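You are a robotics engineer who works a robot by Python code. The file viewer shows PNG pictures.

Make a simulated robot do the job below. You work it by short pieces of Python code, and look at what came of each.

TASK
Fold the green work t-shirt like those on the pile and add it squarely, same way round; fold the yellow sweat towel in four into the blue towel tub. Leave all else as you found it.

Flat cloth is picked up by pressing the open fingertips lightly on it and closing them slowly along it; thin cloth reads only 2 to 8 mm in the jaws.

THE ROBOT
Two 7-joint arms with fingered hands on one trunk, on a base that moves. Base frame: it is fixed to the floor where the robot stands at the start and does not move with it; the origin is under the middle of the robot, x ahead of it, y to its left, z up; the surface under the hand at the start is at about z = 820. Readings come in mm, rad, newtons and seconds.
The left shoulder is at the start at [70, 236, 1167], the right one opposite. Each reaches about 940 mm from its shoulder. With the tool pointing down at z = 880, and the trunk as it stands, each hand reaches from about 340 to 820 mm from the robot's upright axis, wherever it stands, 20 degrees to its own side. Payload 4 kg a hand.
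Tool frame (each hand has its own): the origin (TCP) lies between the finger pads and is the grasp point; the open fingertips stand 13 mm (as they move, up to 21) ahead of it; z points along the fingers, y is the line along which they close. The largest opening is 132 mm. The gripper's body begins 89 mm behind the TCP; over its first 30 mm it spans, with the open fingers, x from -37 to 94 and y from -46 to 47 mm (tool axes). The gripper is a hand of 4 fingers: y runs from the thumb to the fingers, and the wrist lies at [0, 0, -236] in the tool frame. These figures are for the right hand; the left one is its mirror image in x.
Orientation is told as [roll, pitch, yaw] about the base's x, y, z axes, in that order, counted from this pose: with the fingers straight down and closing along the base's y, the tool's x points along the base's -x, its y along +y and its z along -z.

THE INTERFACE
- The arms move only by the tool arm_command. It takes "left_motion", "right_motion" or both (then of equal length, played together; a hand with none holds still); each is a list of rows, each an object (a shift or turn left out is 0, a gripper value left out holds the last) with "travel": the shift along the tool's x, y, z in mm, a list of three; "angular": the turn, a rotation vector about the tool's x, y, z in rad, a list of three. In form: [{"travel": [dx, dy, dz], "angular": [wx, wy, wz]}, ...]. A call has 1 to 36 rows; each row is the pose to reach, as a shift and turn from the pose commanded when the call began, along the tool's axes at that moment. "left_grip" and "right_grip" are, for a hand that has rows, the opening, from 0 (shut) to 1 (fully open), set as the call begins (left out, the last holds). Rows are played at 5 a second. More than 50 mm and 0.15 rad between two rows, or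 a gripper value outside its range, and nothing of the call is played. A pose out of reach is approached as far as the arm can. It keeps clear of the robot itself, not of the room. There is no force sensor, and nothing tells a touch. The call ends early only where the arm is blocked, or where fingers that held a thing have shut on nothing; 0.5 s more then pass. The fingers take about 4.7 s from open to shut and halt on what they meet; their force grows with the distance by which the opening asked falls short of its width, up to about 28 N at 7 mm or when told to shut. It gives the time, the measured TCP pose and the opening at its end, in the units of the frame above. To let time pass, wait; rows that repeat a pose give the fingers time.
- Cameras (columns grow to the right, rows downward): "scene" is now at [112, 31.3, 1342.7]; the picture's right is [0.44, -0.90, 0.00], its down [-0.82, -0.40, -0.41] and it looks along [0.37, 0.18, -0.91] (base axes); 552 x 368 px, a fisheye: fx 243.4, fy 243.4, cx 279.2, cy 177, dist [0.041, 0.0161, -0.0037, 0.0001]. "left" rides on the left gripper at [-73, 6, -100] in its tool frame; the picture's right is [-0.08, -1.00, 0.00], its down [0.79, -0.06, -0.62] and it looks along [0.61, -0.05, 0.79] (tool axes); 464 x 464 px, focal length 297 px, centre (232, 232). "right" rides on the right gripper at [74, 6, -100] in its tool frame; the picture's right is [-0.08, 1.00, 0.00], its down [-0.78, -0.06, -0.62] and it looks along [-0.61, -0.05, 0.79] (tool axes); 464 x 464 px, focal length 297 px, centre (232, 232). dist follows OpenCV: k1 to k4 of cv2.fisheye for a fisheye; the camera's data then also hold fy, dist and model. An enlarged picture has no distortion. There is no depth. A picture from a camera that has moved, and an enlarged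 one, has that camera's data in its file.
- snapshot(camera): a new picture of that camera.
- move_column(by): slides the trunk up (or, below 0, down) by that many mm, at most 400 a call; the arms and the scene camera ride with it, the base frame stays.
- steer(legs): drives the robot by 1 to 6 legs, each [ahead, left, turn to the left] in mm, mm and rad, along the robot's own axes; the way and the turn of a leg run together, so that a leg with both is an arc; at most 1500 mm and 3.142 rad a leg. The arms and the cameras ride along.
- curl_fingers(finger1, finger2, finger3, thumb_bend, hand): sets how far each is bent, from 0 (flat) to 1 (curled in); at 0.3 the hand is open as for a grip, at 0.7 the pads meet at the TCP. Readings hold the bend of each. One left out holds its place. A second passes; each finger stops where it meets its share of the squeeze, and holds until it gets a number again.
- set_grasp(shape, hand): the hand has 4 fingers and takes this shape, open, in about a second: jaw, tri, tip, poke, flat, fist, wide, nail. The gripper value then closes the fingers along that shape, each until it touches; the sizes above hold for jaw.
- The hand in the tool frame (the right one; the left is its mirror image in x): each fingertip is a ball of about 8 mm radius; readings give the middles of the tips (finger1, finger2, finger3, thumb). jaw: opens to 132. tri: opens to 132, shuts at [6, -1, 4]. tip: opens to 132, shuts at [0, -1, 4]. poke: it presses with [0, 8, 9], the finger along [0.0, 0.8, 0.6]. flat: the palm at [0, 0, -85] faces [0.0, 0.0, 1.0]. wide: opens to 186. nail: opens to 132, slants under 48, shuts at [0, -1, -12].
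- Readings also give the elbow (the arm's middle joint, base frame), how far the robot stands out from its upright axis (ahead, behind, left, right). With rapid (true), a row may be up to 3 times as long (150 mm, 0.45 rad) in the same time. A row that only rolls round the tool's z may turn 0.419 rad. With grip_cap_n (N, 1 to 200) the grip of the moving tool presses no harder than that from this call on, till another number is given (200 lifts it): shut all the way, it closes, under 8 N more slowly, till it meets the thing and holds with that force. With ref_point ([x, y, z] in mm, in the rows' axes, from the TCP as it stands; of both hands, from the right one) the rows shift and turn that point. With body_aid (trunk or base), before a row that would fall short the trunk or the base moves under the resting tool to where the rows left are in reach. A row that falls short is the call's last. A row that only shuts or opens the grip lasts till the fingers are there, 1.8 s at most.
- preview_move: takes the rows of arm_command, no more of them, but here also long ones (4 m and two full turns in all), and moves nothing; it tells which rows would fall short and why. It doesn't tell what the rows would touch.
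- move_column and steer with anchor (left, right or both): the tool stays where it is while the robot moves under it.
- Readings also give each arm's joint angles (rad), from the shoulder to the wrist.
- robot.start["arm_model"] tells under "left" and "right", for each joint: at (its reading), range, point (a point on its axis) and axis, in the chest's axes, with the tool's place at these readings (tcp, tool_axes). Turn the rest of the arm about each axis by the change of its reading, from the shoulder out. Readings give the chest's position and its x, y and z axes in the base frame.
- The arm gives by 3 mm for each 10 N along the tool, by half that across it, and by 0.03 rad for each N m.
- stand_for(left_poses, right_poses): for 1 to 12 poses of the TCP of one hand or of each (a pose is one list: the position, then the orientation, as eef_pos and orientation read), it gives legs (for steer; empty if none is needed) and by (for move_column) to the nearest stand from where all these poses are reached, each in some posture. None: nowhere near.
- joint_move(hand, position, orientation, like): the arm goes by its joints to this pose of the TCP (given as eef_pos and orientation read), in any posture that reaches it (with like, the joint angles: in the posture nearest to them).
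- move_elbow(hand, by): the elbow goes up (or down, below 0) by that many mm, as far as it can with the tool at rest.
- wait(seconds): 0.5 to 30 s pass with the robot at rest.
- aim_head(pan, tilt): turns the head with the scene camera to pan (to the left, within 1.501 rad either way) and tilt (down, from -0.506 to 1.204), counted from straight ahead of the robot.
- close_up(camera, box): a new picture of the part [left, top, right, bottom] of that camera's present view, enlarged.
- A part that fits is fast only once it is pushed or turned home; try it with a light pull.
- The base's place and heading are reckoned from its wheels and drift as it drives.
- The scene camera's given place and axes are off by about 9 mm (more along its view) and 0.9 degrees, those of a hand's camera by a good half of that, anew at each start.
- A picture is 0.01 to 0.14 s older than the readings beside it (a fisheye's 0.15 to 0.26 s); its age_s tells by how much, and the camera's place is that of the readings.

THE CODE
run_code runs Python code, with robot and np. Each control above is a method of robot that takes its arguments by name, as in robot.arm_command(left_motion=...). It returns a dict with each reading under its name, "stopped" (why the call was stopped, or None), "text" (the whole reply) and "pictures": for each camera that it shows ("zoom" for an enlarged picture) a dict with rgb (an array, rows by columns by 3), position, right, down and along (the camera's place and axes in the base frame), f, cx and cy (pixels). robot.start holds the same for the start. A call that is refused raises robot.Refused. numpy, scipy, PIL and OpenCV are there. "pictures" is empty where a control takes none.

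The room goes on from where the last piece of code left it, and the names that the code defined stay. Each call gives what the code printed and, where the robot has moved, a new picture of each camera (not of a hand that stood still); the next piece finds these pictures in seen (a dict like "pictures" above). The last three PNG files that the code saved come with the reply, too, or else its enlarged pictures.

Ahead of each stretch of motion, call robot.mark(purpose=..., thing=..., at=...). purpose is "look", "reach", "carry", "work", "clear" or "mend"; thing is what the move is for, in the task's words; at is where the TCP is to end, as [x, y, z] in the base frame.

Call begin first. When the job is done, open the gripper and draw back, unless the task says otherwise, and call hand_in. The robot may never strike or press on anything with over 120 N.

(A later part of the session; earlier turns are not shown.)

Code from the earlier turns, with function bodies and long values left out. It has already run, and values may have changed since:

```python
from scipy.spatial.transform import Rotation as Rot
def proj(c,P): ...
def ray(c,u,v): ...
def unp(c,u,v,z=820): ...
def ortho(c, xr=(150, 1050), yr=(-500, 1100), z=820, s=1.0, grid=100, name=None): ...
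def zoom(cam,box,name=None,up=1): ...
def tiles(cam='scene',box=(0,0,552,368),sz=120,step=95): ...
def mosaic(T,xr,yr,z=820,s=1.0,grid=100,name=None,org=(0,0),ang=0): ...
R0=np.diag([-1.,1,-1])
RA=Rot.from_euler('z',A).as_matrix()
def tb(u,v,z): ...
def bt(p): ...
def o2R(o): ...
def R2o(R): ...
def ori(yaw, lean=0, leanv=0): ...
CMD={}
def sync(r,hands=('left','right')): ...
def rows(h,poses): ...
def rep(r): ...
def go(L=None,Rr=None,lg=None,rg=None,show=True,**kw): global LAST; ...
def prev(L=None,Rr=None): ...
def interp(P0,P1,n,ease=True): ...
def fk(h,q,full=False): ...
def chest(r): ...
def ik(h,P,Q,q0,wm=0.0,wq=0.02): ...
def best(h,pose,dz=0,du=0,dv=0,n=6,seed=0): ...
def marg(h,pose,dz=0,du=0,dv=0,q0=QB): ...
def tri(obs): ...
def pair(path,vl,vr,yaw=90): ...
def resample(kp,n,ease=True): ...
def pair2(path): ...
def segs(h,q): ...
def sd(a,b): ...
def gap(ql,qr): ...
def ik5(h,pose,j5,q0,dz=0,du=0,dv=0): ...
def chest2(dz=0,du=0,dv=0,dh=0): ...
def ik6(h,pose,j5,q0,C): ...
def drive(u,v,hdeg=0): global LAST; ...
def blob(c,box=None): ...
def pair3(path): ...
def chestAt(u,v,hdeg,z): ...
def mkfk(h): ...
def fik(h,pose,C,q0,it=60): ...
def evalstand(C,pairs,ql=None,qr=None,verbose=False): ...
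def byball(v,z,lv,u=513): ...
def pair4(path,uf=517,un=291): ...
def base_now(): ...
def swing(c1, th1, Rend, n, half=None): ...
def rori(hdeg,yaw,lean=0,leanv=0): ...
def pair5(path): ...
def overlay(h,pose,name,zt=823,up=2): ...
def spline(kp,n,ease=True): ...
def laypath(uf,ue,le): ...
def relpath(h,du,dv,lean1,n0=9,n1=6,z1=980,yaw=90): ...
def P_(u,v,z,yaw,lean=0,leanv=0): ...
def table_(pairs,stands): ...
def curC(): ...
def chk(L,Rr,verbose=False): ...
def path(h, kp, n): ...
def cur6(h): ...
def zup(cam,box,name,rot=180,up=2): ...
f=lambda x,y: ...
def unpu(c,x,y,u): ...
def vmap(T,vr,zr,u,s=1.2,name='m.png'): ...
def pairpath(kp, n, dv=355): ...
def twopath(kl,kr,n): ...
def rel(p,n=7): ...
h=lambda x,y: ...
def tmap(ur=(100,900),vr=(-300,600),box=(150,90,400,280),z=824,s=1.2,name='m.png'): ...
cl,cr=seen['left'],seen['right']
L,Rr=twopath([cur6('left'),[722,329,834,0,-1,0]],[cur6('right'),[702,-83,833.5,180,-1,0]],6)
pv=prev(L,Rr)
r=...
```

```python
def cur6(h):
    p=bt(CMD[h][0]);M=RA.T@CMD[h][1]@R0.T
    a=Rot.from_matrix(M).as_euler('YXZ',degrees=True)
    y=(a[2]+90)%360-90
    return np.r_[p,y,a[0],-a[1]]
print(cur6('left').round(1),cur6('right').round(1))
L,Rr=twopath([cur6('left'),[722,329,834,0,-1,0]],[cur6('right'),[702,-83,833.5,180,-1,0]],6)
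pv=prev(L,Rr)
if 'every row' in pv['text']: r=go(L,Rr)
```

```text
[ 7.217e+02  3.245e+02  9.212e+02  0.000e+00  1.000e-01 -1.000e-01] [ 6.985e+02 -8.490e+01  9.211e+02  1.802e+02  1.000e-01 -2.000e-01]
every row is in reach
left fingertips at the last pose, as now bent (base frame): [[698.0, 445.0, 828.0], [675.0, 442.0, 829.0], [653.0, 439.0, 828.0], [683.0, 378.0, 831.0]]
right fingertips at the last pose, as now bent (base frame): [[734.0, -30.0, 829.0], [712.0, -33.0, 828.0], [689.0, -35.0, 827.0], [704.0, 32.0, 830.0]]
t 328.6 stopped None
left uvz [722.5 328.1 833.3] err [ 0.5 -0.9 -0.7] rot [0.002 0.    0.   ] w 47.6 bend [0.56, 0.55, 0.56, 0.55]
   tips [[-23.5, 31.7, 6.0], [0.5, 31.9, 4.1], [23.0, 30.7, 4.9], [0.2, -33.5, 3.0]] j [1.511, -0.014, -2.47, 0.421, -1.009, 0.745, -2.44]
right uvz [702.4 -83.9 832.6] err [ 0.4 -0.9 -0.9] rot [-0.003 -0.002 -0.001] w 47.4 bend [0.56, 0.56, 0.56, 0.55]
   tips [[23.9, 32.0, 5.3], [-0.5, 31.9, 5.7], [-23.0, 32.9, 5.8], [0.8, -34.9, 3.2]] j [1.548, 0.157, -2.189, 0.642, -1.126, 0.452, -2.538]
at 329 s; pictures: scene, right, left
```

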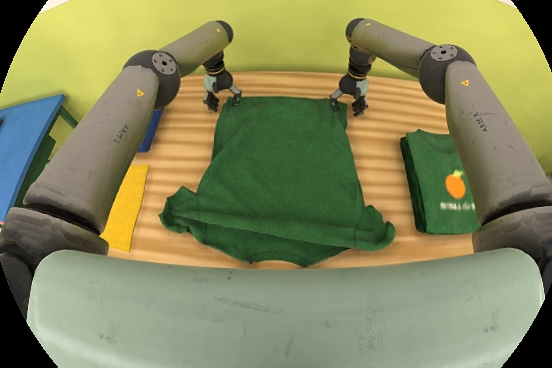

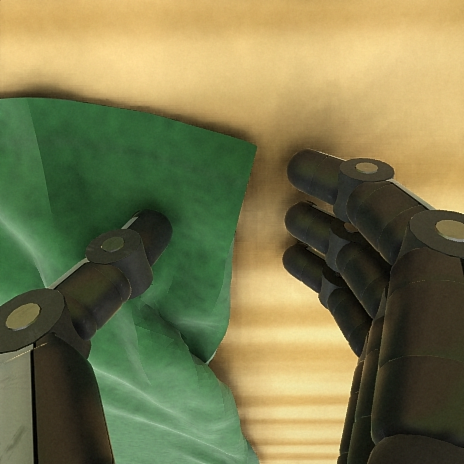

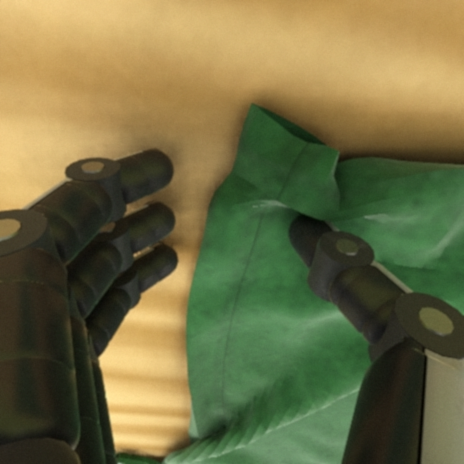

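```python
L=[P_(722,329,831.5,0,-1)]*11;Rr=[P_(702,-83,831,180,-1)]*11
r=go(L,Rr,lg=0,rg=0)
```

```text
t 331.3 stopped None
left uvz [722.  328.9 832.2] err [ 0.  -0.1  0.7] rot [-0.  0.  0.] w 0.0 bend [0.78, 0.69, 0.76, 0.71]
   tips [[-22.6, -10.3, 0.0], [-0.3, 9.0, 7.7], [22.9, -6.0, 0.5], [0.8, -7.4, 2.1]] j [1.51, -0.014, -2.475, 0.419, -1.004, 0.75, -2.438]
right uvz [703.  -83.6 832.5] err [ 1.  -0.6  1.5] rot [-0.002 -0.006 -0.001] w 0.0 bend [0.74, 0.71, 0.72, 0.68]
   tips [[23.1, -0.8, 4.2], [-0.9, 5.1, 6.4], [-22.5, 2.2, 3.1], [0.5, -14.0, 3.9]] j [1.545, 0.154, -2.192, 0.634, -1.122, 0.457, -2.539]
at 331 s; pictures: scene, right, left
```

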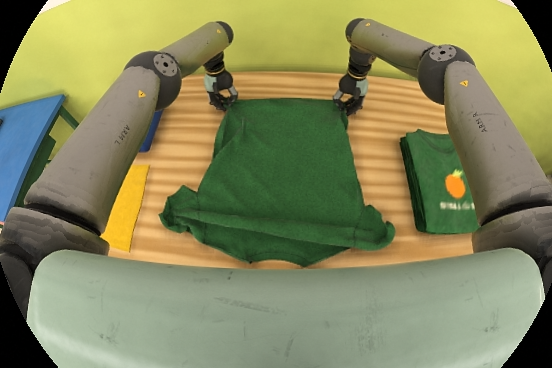

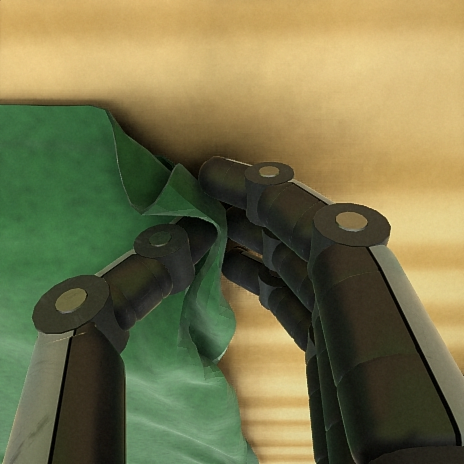

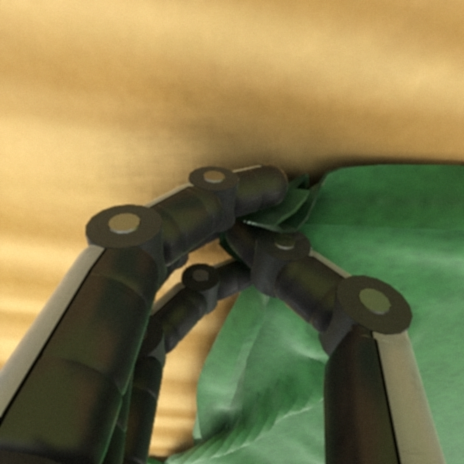

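```python
L,Rr=twopath([[722,329,831.5,0,-1,0],[738,340,868,0,-8,0],[800,364,872,0,-24,0]],[[702,-83,831,180,-1,0],[722,-79,868,180,-8,0],[795,-66,872,180,-24,0]],10)
print(chk(L,Rr));pv=prev(L,Rr)
if 'every row' in pv['text']:
    r=go(L,Rr)
    T=tmap(box=(130,60,420,290))
```

```text
(np.float64(4.263998864155178e-09), np.float64(0.120191974034634), 343)
every row is in reach
left fingertips at the last pose, as now bent (base frame): [[774.0, 443.0, 883.0], [754.0, 466.0, 865.0], [732.0, 441.0, 864.0], [753.0, 452.0, 872.0]]
right fingertips at the last pose, as now bent (base frame): [[819.0, 37.0, 881.0], [801.0, 21.0, 867.0], [778.0, 27.0, 860.0], [798.0, 39.0, 869.0]]
t 335.2 stopped None
left uvz [800.1 363.5 871.6] err [ 0.1 -0.5 -0.4] rot [-0.002 -0.002 -0.003] w 0.0 bend [0.79, 0.67, 0.78, 0.75]
   tips [[-22.6, -14.7, -1.9], [-0.5, 11.8, 8.2], [23.0, -10.3, -0.8], [0.7, 0.5, -1.2]] j [1.597, 0.304, -2.112, 0.84, -0.822, 0.108, -2.454]
right uvz [795.3 -66.9 871.9] err [ 0.3 -0.9 -0.1] rot [-0.005 -0.    -0.002] w 0.0 bend [0.77, 0.7, 0.75, 0.68]
   tips [[23.6, -8.9, 1.0], [-0.5, 6.1, 5.9], [-22.7, -2.7, 2.2], [0.0, -11.6, 3.0]] j [1.59, 0.262, -2.084, 0.841, -0.855, 0.073, -2.429]
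at 335 s; pictures: scene, right, left, m.png
```

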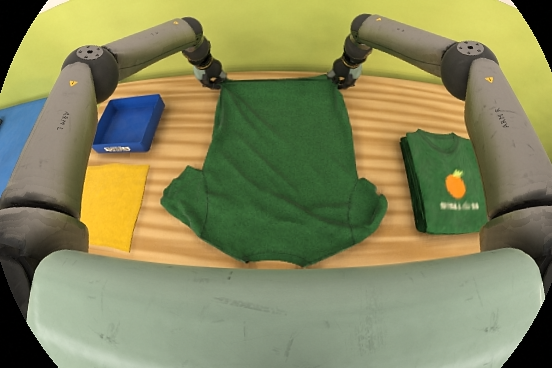

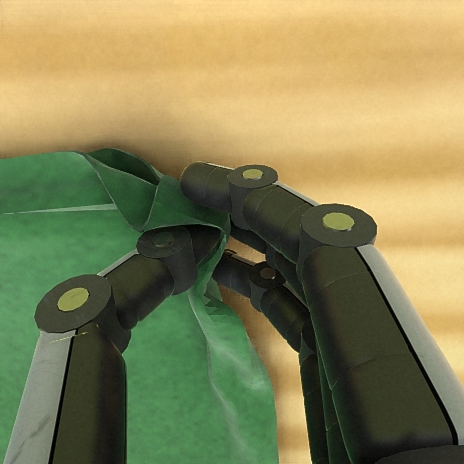

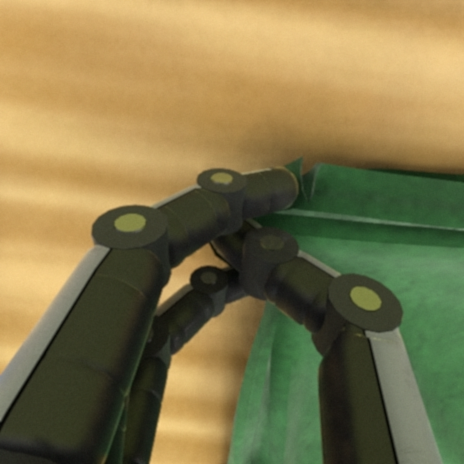

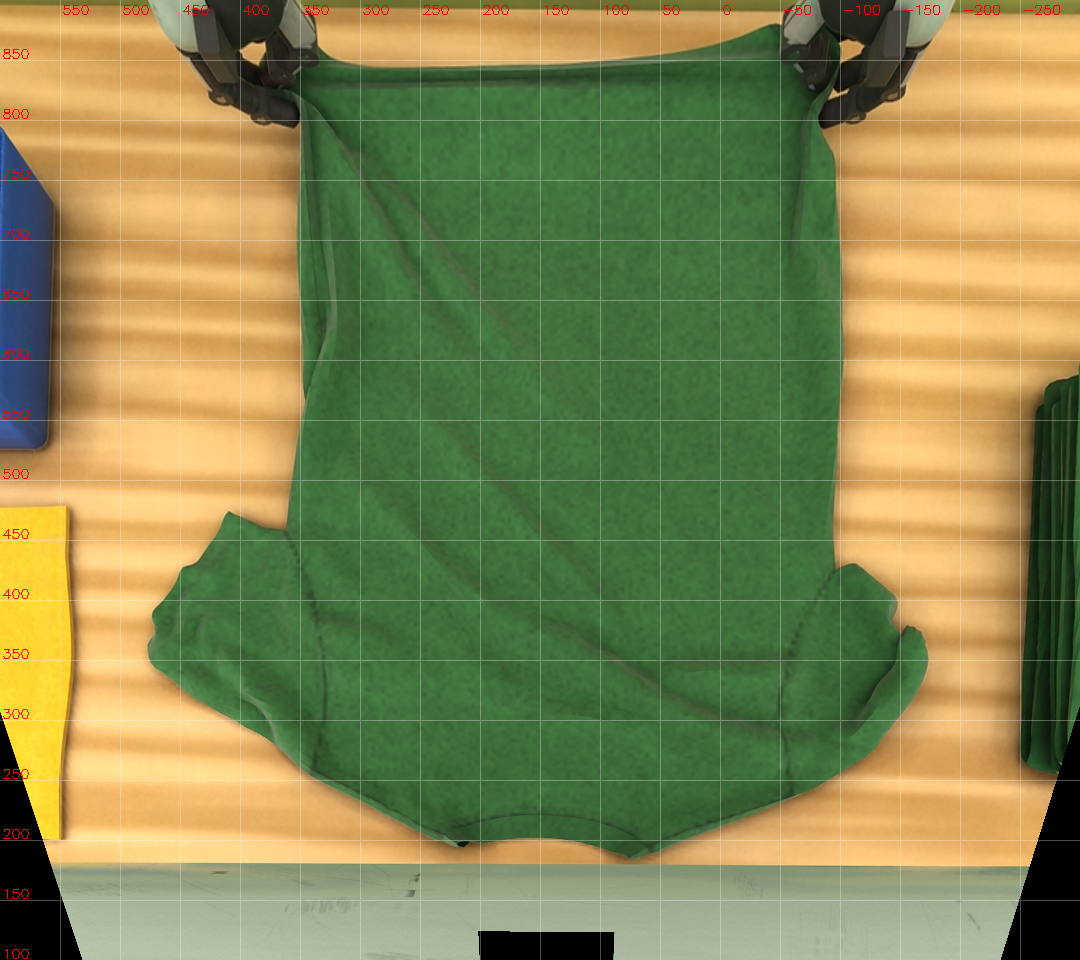

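```python
L1,R1=twopath([cur6('left'),[802,363,872,0,-28,0]],[cur6('right'),[820,-66,872,180,-30,0]],4)
L2,R2=twopath([[802,363,872,0,-28,0],[799,335,918,0,-28,0],[795,275,918,0,-28,0],[794,221,860,0,-28,2]],[[820,-66,872,180,-30,0],[816,-38,918,180,-30,0],[810,22,918,180,-30,0],[808,75,860,180,-30,-2]],12)
L=L1+L2;Rr=R1+R2
e=chk(L,Rr);print(e);pv=prev(L,Rr)
if 'every row' in pv['text'] and e[2]>130:
    robot.mark(purpose='work',thing='green work t-shirt',at=[float(x) for x in L[-1][0]])
    r=go(L,Rr)
    T=tmap(box=(130,60,420,290))
```

```text
(np.float64(7.584173101982653e-13), np.float64(0.38760057498360495), 151)
every row is in reach
left fingertips at the last pose, as now bent (base frame): [[784.0, 300.0, 873.0], [766.0, 324.0, 853.0], [743.0, 298.0, 851.0], [762.0, 311.0, 861.0]]
right fingertips at the last pose, as now bent (base frame): [[814.0, 179.0, 871.0], [799.0, 163.0, 854.0], [776.0, 169.0, 846.0], [795.0, 181.0, 857.0]]
t 339.0 stopped None
left uvz [793.9 220.4 860.5] err [-0.1 -0.6  0.5] rot [-0.003 -0.     0.002] w 0.0 bend [0.79, 0.66, 0.78, 0.75]
   tips [[-22.6, -14.7, -1.9], [-0.5, 11.8, 8.2], [23.0, -10.3, -0.8], [0.7, 0.5, -1.2]] j [1.548, 0.098, -2.058, 0.829, -0.817, -0.035, -2.297]
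right uvz [809.7  75.4 859.6] err [ 1.7  0.4 -0.4] rot [-0.006 -0.003 -0.002] w 0.0 bend [0.77, 0.7, 0.75, 0.68]
   tips [[23.6, -8.9, 1.0], [-0.8, 7.0, 7.4], [-22.7, -2.7, 2.2], [0.0, -11.6, 3.0]] j [1.508, -0.014, -2.068, 0.667, -0.799, -0.021, -2.327]
at 339 s; pictures: scene, right, left, m.png
```

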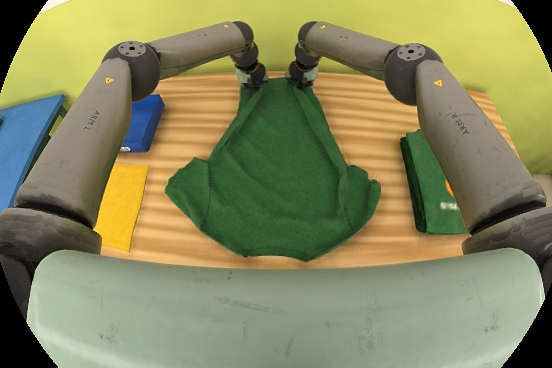

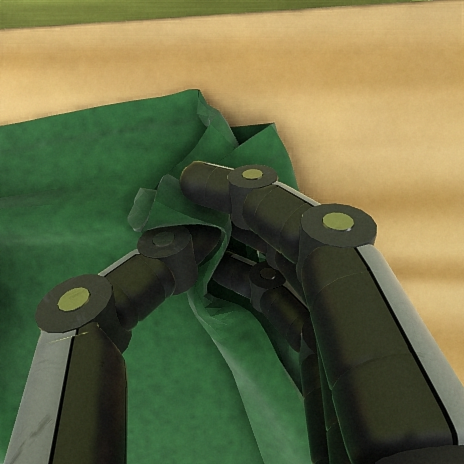

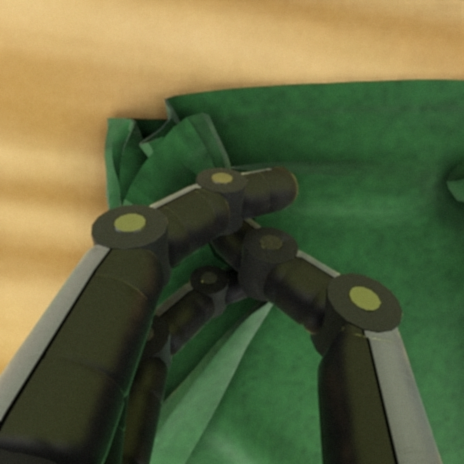

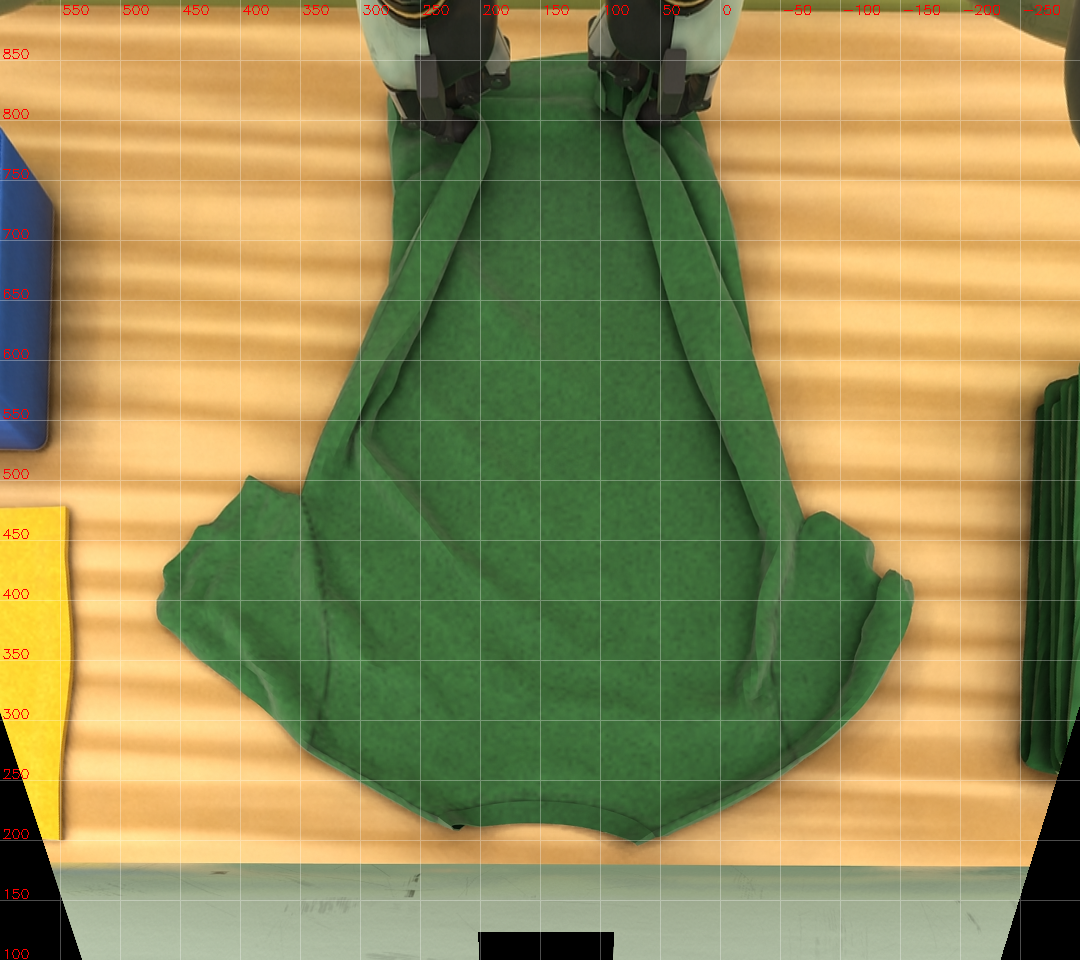

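```python
pl,pr=cur6('left'),cur6('right')
n=7
L=[P_(pl[0],pl[1],pl[2]-4*np.sin(np.pi*i/n)+8*(i/n)**2,0,-28,2) for i in range(1,n+1)]
Rr=[P_(pr[0],pr[1],pr[2]-4*np.sin(np.pi*i/n)+8*(i/n)**2,180,-30,-2) for i in range(1,n+1)]
L2,R2=twopath([[pl[0],pl[1],pl[2]+8,0,-28,2],[pl[0]-20,pl[1]+10,925,0,-24,2],[620,380,930,-8,-8,0],[520,440,900,-15,0,0]],[[pr[0],pr[1],pr[2]+8,180,-30,-2],[pr[0]-20,pr[1]-10,925,180,-26,-2],[620,-60,930,188,-8,0],[520,-110,900,195,0,0]],14)
L+=L2;Rr+=R2
e=chk(L,Rr);print(e);pv=prev(L,Rr)
if 'every row' in pv['text']:
    robot.mark(purpose='reach',thing='green work t-shirt',at=[float(x) for x in tb(420,440,940)])
    r=go(L,Rr,lg=0.36,rg=0.36,show=False)
    r=robot.move_column(by=120);LAST=r;sync(r);rep(r)
    T=tmap(box=(130,60,420,290))
```

```text
(np.float64(5.527888901329543e-13), np.float64(0.3211579563908493), 151)
every row is in reach
left fingertips at the last pose, as now bent (base frame): [[486.0, 480.0, 901.0], [467.0, 509.0, 891.0], [441.0, 490.0, 900.0], [465.0, 497.0, 900.0]]
right fingertips at the last pose, as now bent (base frame): [[548.0, -32.0, 898.0], [532.0, -54.0, 892.0], [507.0, -54.0, 897.0], [525.0, -37.0, 896.0]]
t 346.2 stopped None
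left uvz [ 521.5  439.5 1018.2] err [0. 0. 0.] rot [ 0. -0.  0.] w 47.4 bend [0.56, 0.56, 0.56, 0.55]
   tips [[-22.4, 31.2, 4.8], [-0.3, 32.2, 4.5], [22.6, 31.8, 4.9], [-0.1, -33.8, 3.3]] j [1.836, 0.86, -2.096, 1.784, -1.215, 0.099, -2.508]
right uvz [ 520.9 -109.5 1017.9] err [0. 0. 0.] rot [-0. -0. -0.] w 48.1 bend [0.56, 0.56, 0.56, 0.55]
   tips [[22.6, 32.6, 4.4], [0.6, 32.5, 4.7], [-23.5, 31.9, 4.8], [-0.1, -33.9, 3.1]] j [1.772, 0.742, -2.0, 1.794, -1.251, 0.073, -2.37]
at 346 s; pictures: scene, right, left, m.png
```

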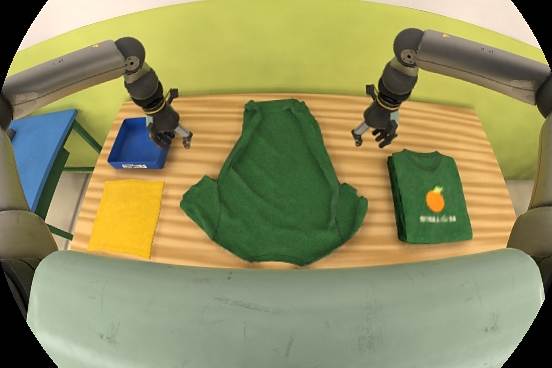

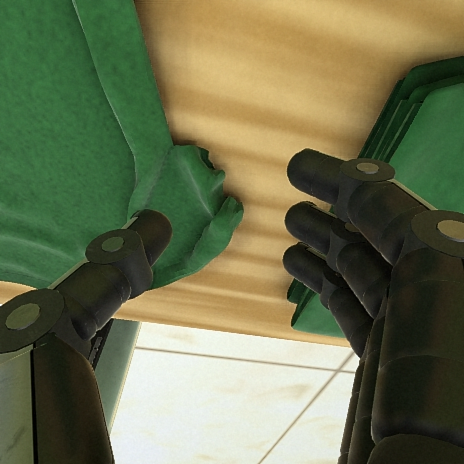

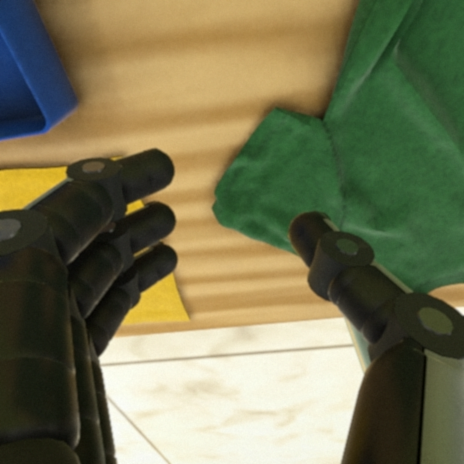

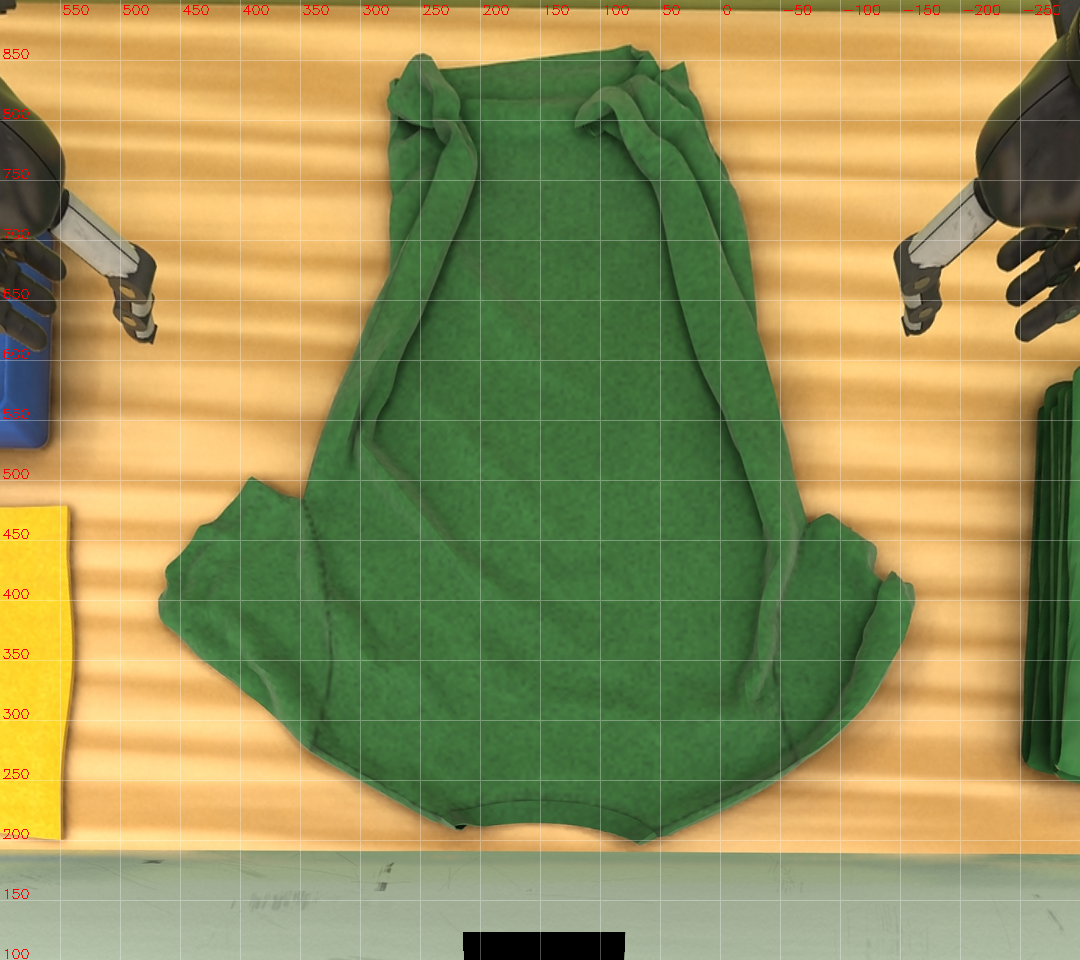

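```python
cl,cr=seen['left'],seen['right']
for px,z in[((213,208),828),((218,182),828),((276,108),826),((324,120),826),((290,252),826)]: print('L',px,bt(unp(cl,*px,z)).round(1))
for px,z in[((243,208),835),((225,175),835),((175,146),828),((200,265),830),((228,197),845)]: print('R',px,bt(unp(cr,*px,z)).round(1))
overlay('left',P_(408,462,835,0),'o1.png');overlay('right',P_(405,-137,835,180),'o2.png')
```

```text
L (213, 208) [410.8 482.  828. ]
L (218, 182) [442.8 469.  828. ]
L (276, 108) [507.7 399.  826. ]
L (324, 120) [488.  354.7 826. ]
L (290, 252) [323.2 398.6 826. ]
R (243, 208) [ 411.9 -142.6  835. ]
R (225, 175) [ 449.1 -115.6  835. ]
R (175, 146) [468.4 -61.  828. ]
R (200, 265) [ 308.4 -104.9  830. ]
R (228, 197) [ 429.2 -122.3  845. ]
at 346 s; pictures: o1.png, o2.png
```

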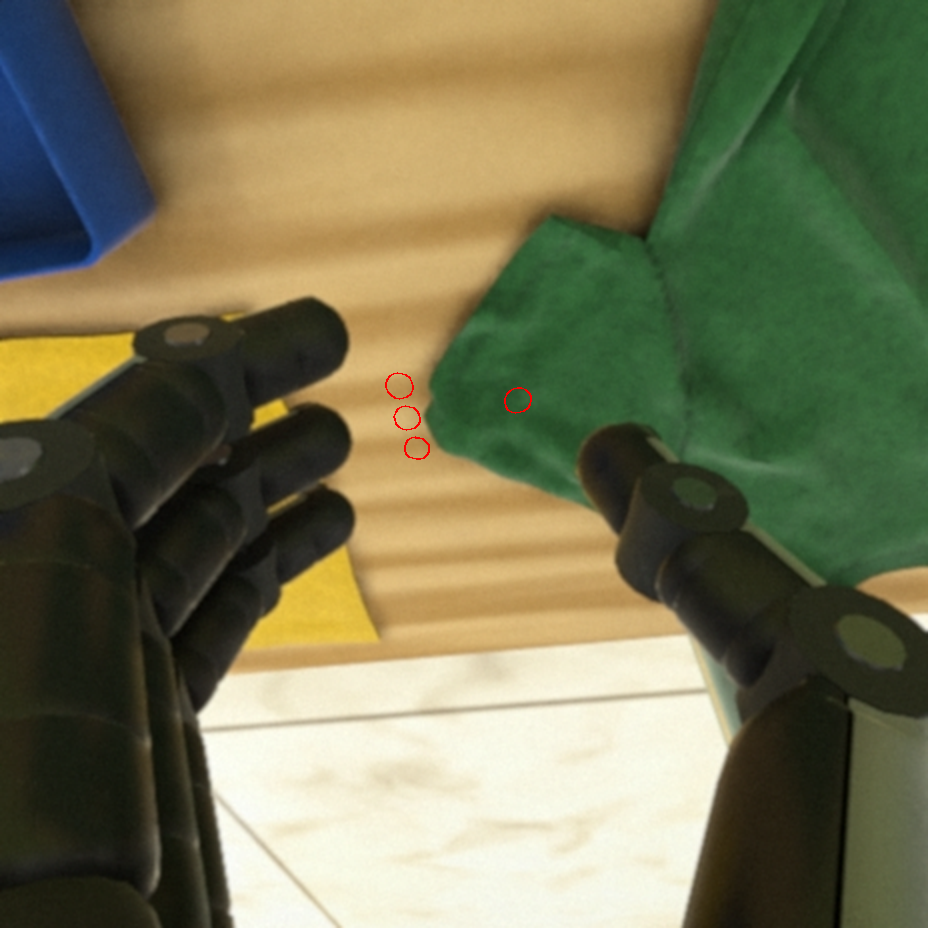

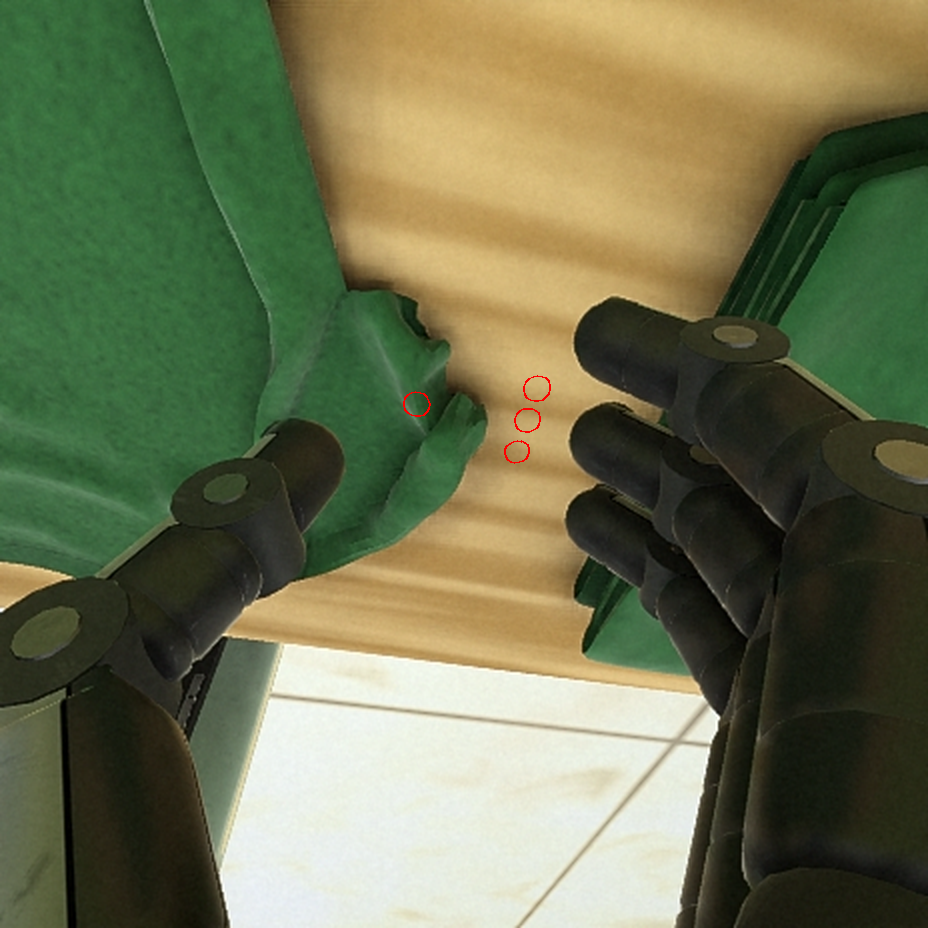

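```python
L,Rr=twopath([cur6('left'),[425,463,900,-3,0,0],[410,466,833.5,0,0,0]],[cur6('right'),[418,-126,900,183,0,0],[402,-128,833.5,180,0,0]],10)
pv=prev(L,Rr)
if 'every row' in pv['text']: r=go(L,Rr)
```

```text
every row is in reach
left fingertips at the last pose, as now bent (base frame): [[371.0, 545.0, 829.0], [348.0, 543.0, 829.0], [325.0, 540.0, 829.0], [356.0, 477.0, 831.0]]
right fingertips at the last pose, as now bent (base frame): [[441.0, -110.0, 830.0], [418.0, -112.0, 830.0], [395.0, -115.0, 830.0], [410.0, -47.0, 832.0]]
t 348.7 stopped None
left uvz [409.2 466.5 835.8] err [-0.8  0.5  2.3] rot [-0.003 -0.005  0.002] w 47.3 bend [0.56, 0.56, 0.56, 0.55]
   tips [[-22.4, 31.2, 4.8], [-0.3, 32.2, 4.5], [22.6, 31.8, 4.9], [0.2, -32.6, 3.8]] j [1.415, 0.997, -2.154, 1.848, -0.887, -0.265, -2.354]
right uvz [ 401.9 -128.5  834.6] err [-0.1 -0.5  1.1] rot [-0.002 -0.002  0.002] w 48.1 bend [0.56, 0.56, 0.56, 0.55]
   tips [[22.6, 32.6, 4.4], [0.6, 32.5, 4.7], [-23.5, 31.9, 4.8], [-0.1, -33.9, 3.1]] j [1.393, 0.838, -2.133, 1.894, -0.932, -0.325, -2.162]
at 349 s; pictures: scene, right, left
```

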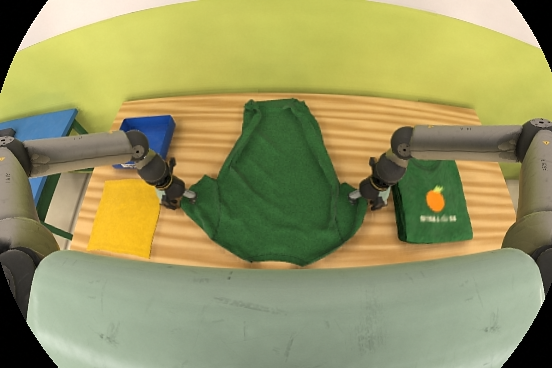

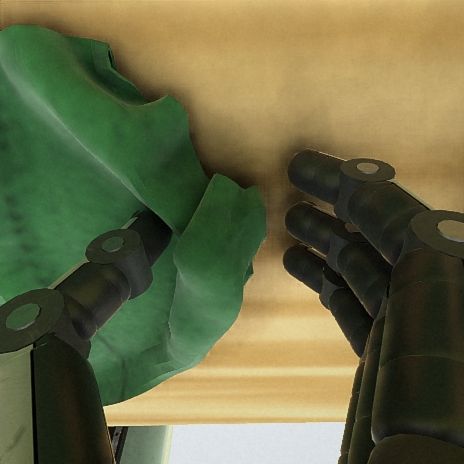

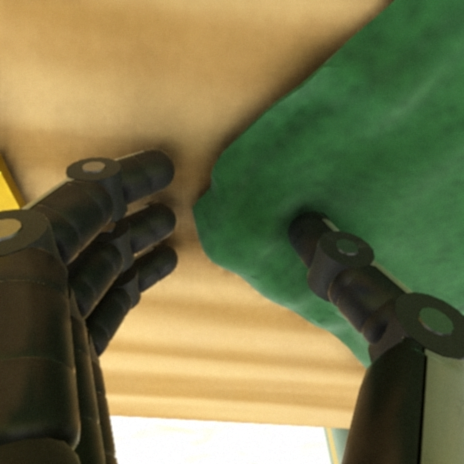

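```python
n=10
L=[P_(410,466-22*min(1,i/8),834,0) for i in range(1,n+1)];Rr=[P_(402,-128,833,180)]*n
r=go(L,Rr,lg=0,rg=0)
ok=r['left_width']<12 and r['right_width']<14
L=path('left',np.array([[410,444,834,0,0,0],[408,425,885,0,0,5],[402,360,945,0,0,0],[398,280,955,0,0,-10],[398,205,915,0,0,-18],[398,165,862,0,0,-22]],float),16)
Rr=interp(CMD['right'],P_(402,-128,840,180),3);Rr+=[Rr[-1]]*13
e=chk(L,Rr);print(e);pv=prev(L,Rr)
if ok and 'every row' in pv['text']:
    robot.mark(purpose='work',thing='green work t-shirt',at=[float(x) for x in L[-1][0]])
    r=go(L,Rr)
    T=tmap(box=(130,60,420,290))
```

```text
t 351.2 stopped None
left uvz [409.2 444.2 836.9] err [-0.8  0.2  2.9] rot [-0.003 -0.005  0.002] w 0.0 bend [0.73, 0.7, 0.73, 0.69]
   tips [[-23.0, -0.1, 5.2], [-0.3, 7.9, 5.5], [22.7, 0.7, 5.1], [0.4, -12.2, 3.4]] j [1.405, 0.951, -2.136, 1.864, -0.906, -0.284, -2.295]
right uvz [ 401.8 -128.5  835.1] err [-0.2 -0.5  2.1] rot [-0.002 -0.002  0.002] w 0.0 bend [0.72, 0.69, 0.72, 0.69]
   tips [[22.9, 2.9, 6.1], [-0.4, 8.5, 7.1], [-23.0, 2.6, 5.3], [-0.4, -12.1, 5.7]] j [1.393, 0.84, -2.133, 1.894, -0.932, -0.323, -2.162]
(np.float64(5.450202122756252e-13), np.float64(0.17468061141090946), 188)
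every row is in reach
left fingertips at the last pose, as now bent (base frame): [[400.0, 201.0, 859.0], [374.0, 225.0, 860.0], [354.0, 198.0, 860.0], [376.0, 207.0, 858.0]]
right fingertips at the last pose, as now bent (base frame): [[436.0, -68.0, 842.0], [416.0, -92.0, 833.0], [390.0, -74.0, 842.0], [414.0, -75.0, 839.0]]
t 356.3 stopped None
left uvz [397.9 165.2 862.5] err [-0.1  0.2  0.5] rot [ 0.002 -0.005  0.002] w 0.0 bend [0.79, 0.64, 0.79, 0.76]
   tips [[-23.3, -13.9, -1.4], [-0.4, 15.6, 9.3], [23.4, -11.5, -2.8], [-0.6, 1.8, -2.3]] j [1.503, -0.225, -2.262, 1.499, -1.272, 0.037, -1.398]
right uvz [ 402.3 -128.2  841.1] err [ 0.3 -0.2  1.1] rot [-0.002 -0.002  0.002] w 0.0 bend [0.78, 0.65, 0.78, 0.72]
   tips [[22.4, -10.2, -1.0], [-0.2, 13.9, 8.5], [-22.9, -9.8, 0.3], [-0.1, -3.9, 1.5]] j [1.41, 0.843, -2.129, 1.915, -0.951, -0.323, -2.143]
at 356 s; pictures: scene, right, left, m.png
```

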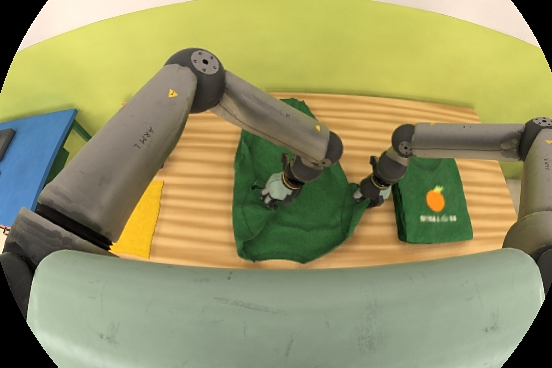

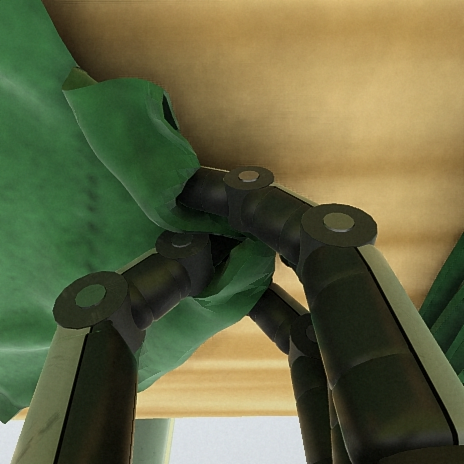

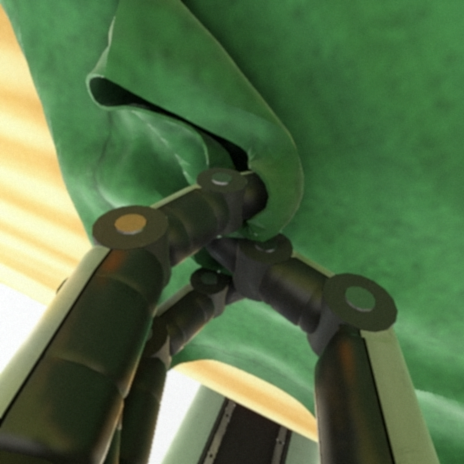

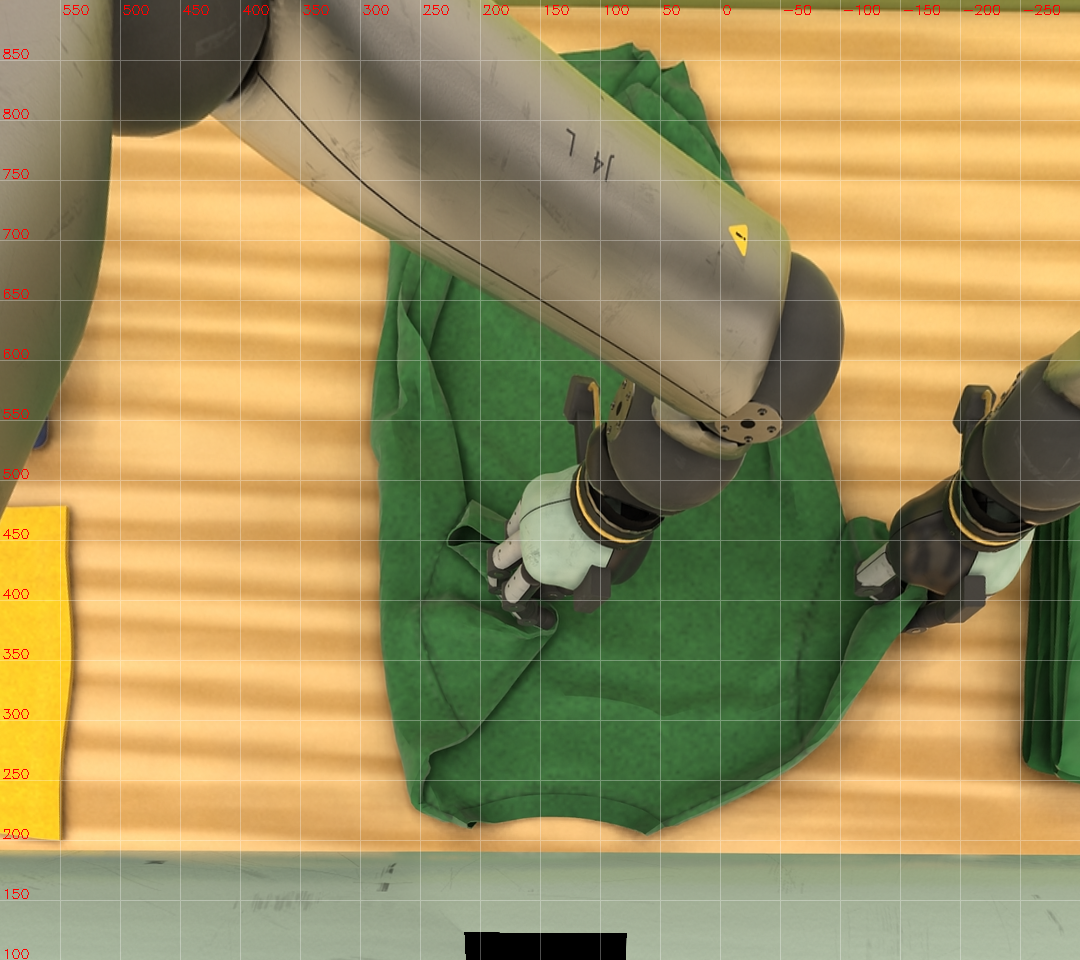

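```python
L=[P_(398-12*min(1,i/3),165-5*min(1,i/3),862-8*min(1,i/3)+10*(max(0,i-3)/5)**2,0,0,-22) for i in range(1,9)]
L+=path('left',np.array([[386,160,864,0,0,-22],[386,172,920,0,0,-14],[370,300,970,20,0,0],[340,400,985,45,0,0]],float),20)
Rr=[CMD['right']]*11
Rr+=path('right',np.array([[402,-128,840,180,0,0],[398,-108,885,180,0,-5],[390,-55,935,180,0,0],[384,10,942,180,0,10],[380,68,905,180,0,18],[380,102,860,180,0,22]],float),17)
e=chk(L,Rr);print(e);pv=prev(L,Rr)
if 'every row' in pv['text'] and e[2]>130:
    robot.mark(purpose='work',thing='green work t-shirt',at=[float(x) for x in Rr[-1][0]])
    r=go(L,Rr,lg=0.36)
    T=tmap(box=(130,60,420,290))
```

```text
(np.float64(6.97151340487717e-13), np.float64(0.12888419007756813), 182)
every row is in reach
left fingertips at the last pose, as now bent (base frame): [[315.0, 446.0, 988.0], [277.0, 447.0, 977.0], [284.0, 412.0, 987.0], [288.0, 438.0, 987.0]]
right fingertips at the last pose, as now bent (base frame): [[387.0, 158.0, 858.0], [368.0, 129.0, 857.0], [342.0, 152.0, 857.0], [365.0, 149.0, 858.0]]
t 363.1 stopped None
left uvz [339.2 400.6 985.6] err [-0.8  0.6  0.6] rot [ 0.003 -0.    -0.   ] w 48.8 bend [0.56, 0.55, 0.56, 0.55]
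   tips [[-22.8, 30.8, 5.1], [-0.2, 31.7, 4.8], [22.8, 32.4, 5.3], [0.0, -33.1, 3.1]] j [1.799, 1.016, -2.173, 2.396, -1.203, -0.213, -1.047]
right uvz [380.4 102.  860.6] err [0.4 0.  0.6] rot [-0.    -0.005 -0.003] w 0.0 bend [0.78, 0.65, 0.78, 0.73]
   tips [[22.4, -10.2, -1.0], [-0.2, 13.9, 8.5], [-22.6, -9.2, -1.1], [0.3, -3.4, 1.1]] j [1.473, -0.211, -2.239, 1.543, -1.299, -0.01, -1.363]
at 363 s; pictures: scene, right, left, m.png
```

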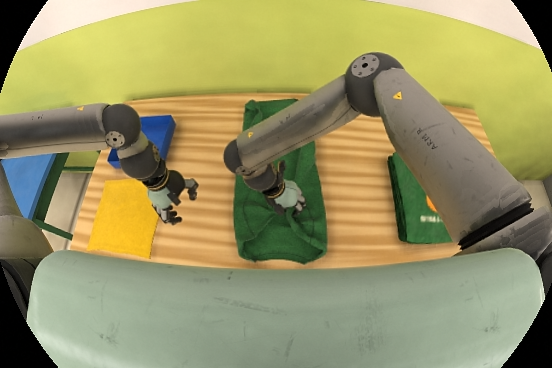

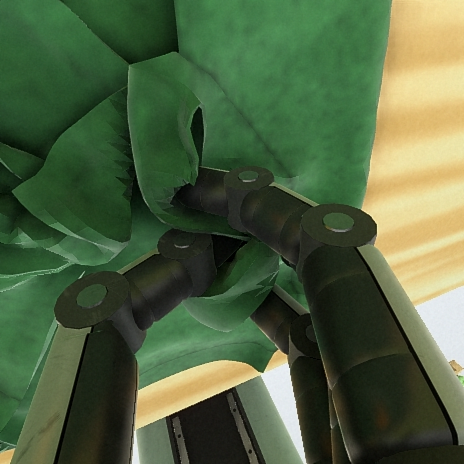

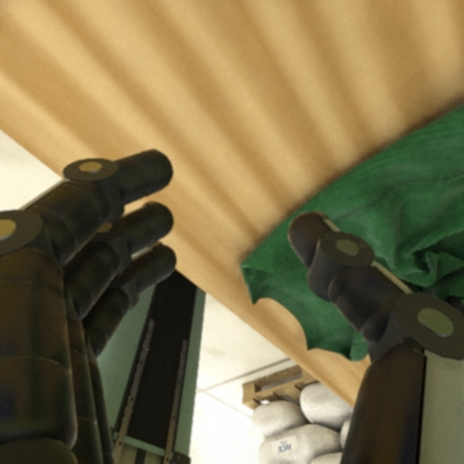

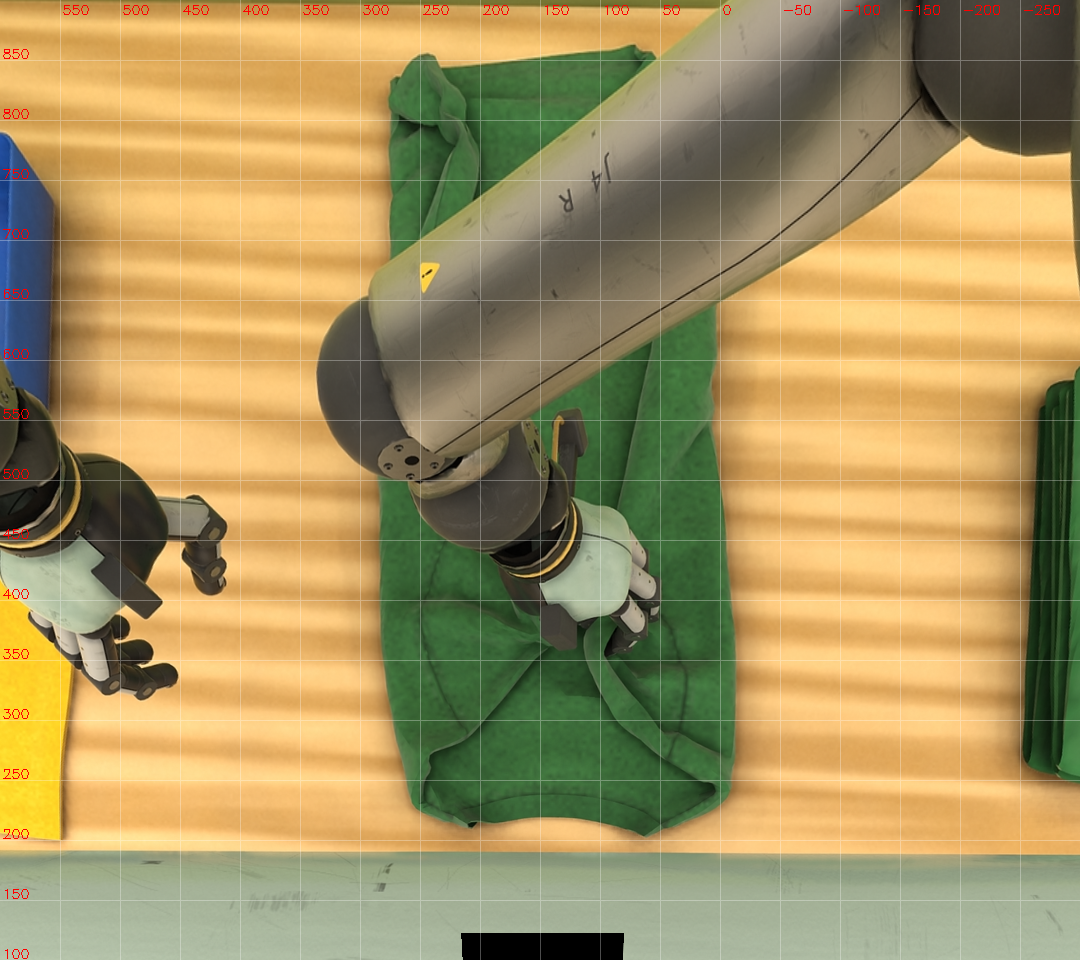

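```python
Rr=[P_(380+5*min(1,i/3),102+5*min(1,i/3),860-5*min(1,i/3)+10*(max(0,i-3)/5)**2,180,0,22) for i in range(1,9)]
Rr+=path('right',np.array([[385,107,865,180,0,22],[384,95,925,172,0,14],[355,25,960,90,0,0]],float),18)
L=[CMD['left']]*12+path('left',np.array([cur6('left'),[345,320,975,70,0,0],[350,260,960,90,0,0]],float),14)
e=chk(L,Rr);print(e);pv=prev(L,Rr)
if 'every row' in pv['text'] and e[2]>130:
    robot.mark(purpose='reach',thing='green work t-shirt',at=[float(x) for x in tb(280,25,960)])
    r=go(L,Rr,rg=0.5,lg=0.5,show=False)
    r=drive(-72,138,0);sync(r)
    T=tmap(box=(130,60,420,290))
```

```text
(np.float64(1.0448259942396804e-12), np.float64(0.13085533664008064), 181)
every row is in reach
left fingertips at the last pose, as now bent (base frame): [[283.0, 318.0, 955.0], [285.0, 295.0, 955.0], [287.0, 273.0, 955.0], [350.0, 303.0, 957.0]]
right fingertips at the last pose, as now bent (base frame): [[362.0, 45.0, 962.0], [336.0, 65.0, 952.0], [357.0, 90.0, 962.0], [353.0, 67.0, 960.0]]
base [-68.7 136.8   0. ] -0.17 None
t 370.6 stopped None
left uvz [278.4 259.8 960.9] err [-5.1  1.8  0.9] rot [ 0.003 -0.002  0.007] w 65.1 bend [0.5, 0.51, 0.5, 0.5]
   tips [[-22.5, 41.3, 5.0], [0.2, 39.8, 5.3], [23.0, 40.5, 5.5], [-0.3, -42.8, 3.1]] j [1.613, 0.511, -2.033, 2.244, -1.199, -0.243, 0.113]
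right uvz [284.1  24.9 961.5] err [-3.9  2.   1.5] rot [-0.005 -0.004  0.007] w 65.6 bend [0.5, 0.5, 0.5, 0.5]
   tips [[22.5, 40.9, 5.7], [-0.1, 40.6, 4.9], [-23.1, 40.6, 4.4], [0.1, -41.6, 3.7]] j [1.614, 0.464, -2.023, 2.21, -1.199, -0.225, 0.117]
at 371 s; pictures: scene, right, left, m.png
```

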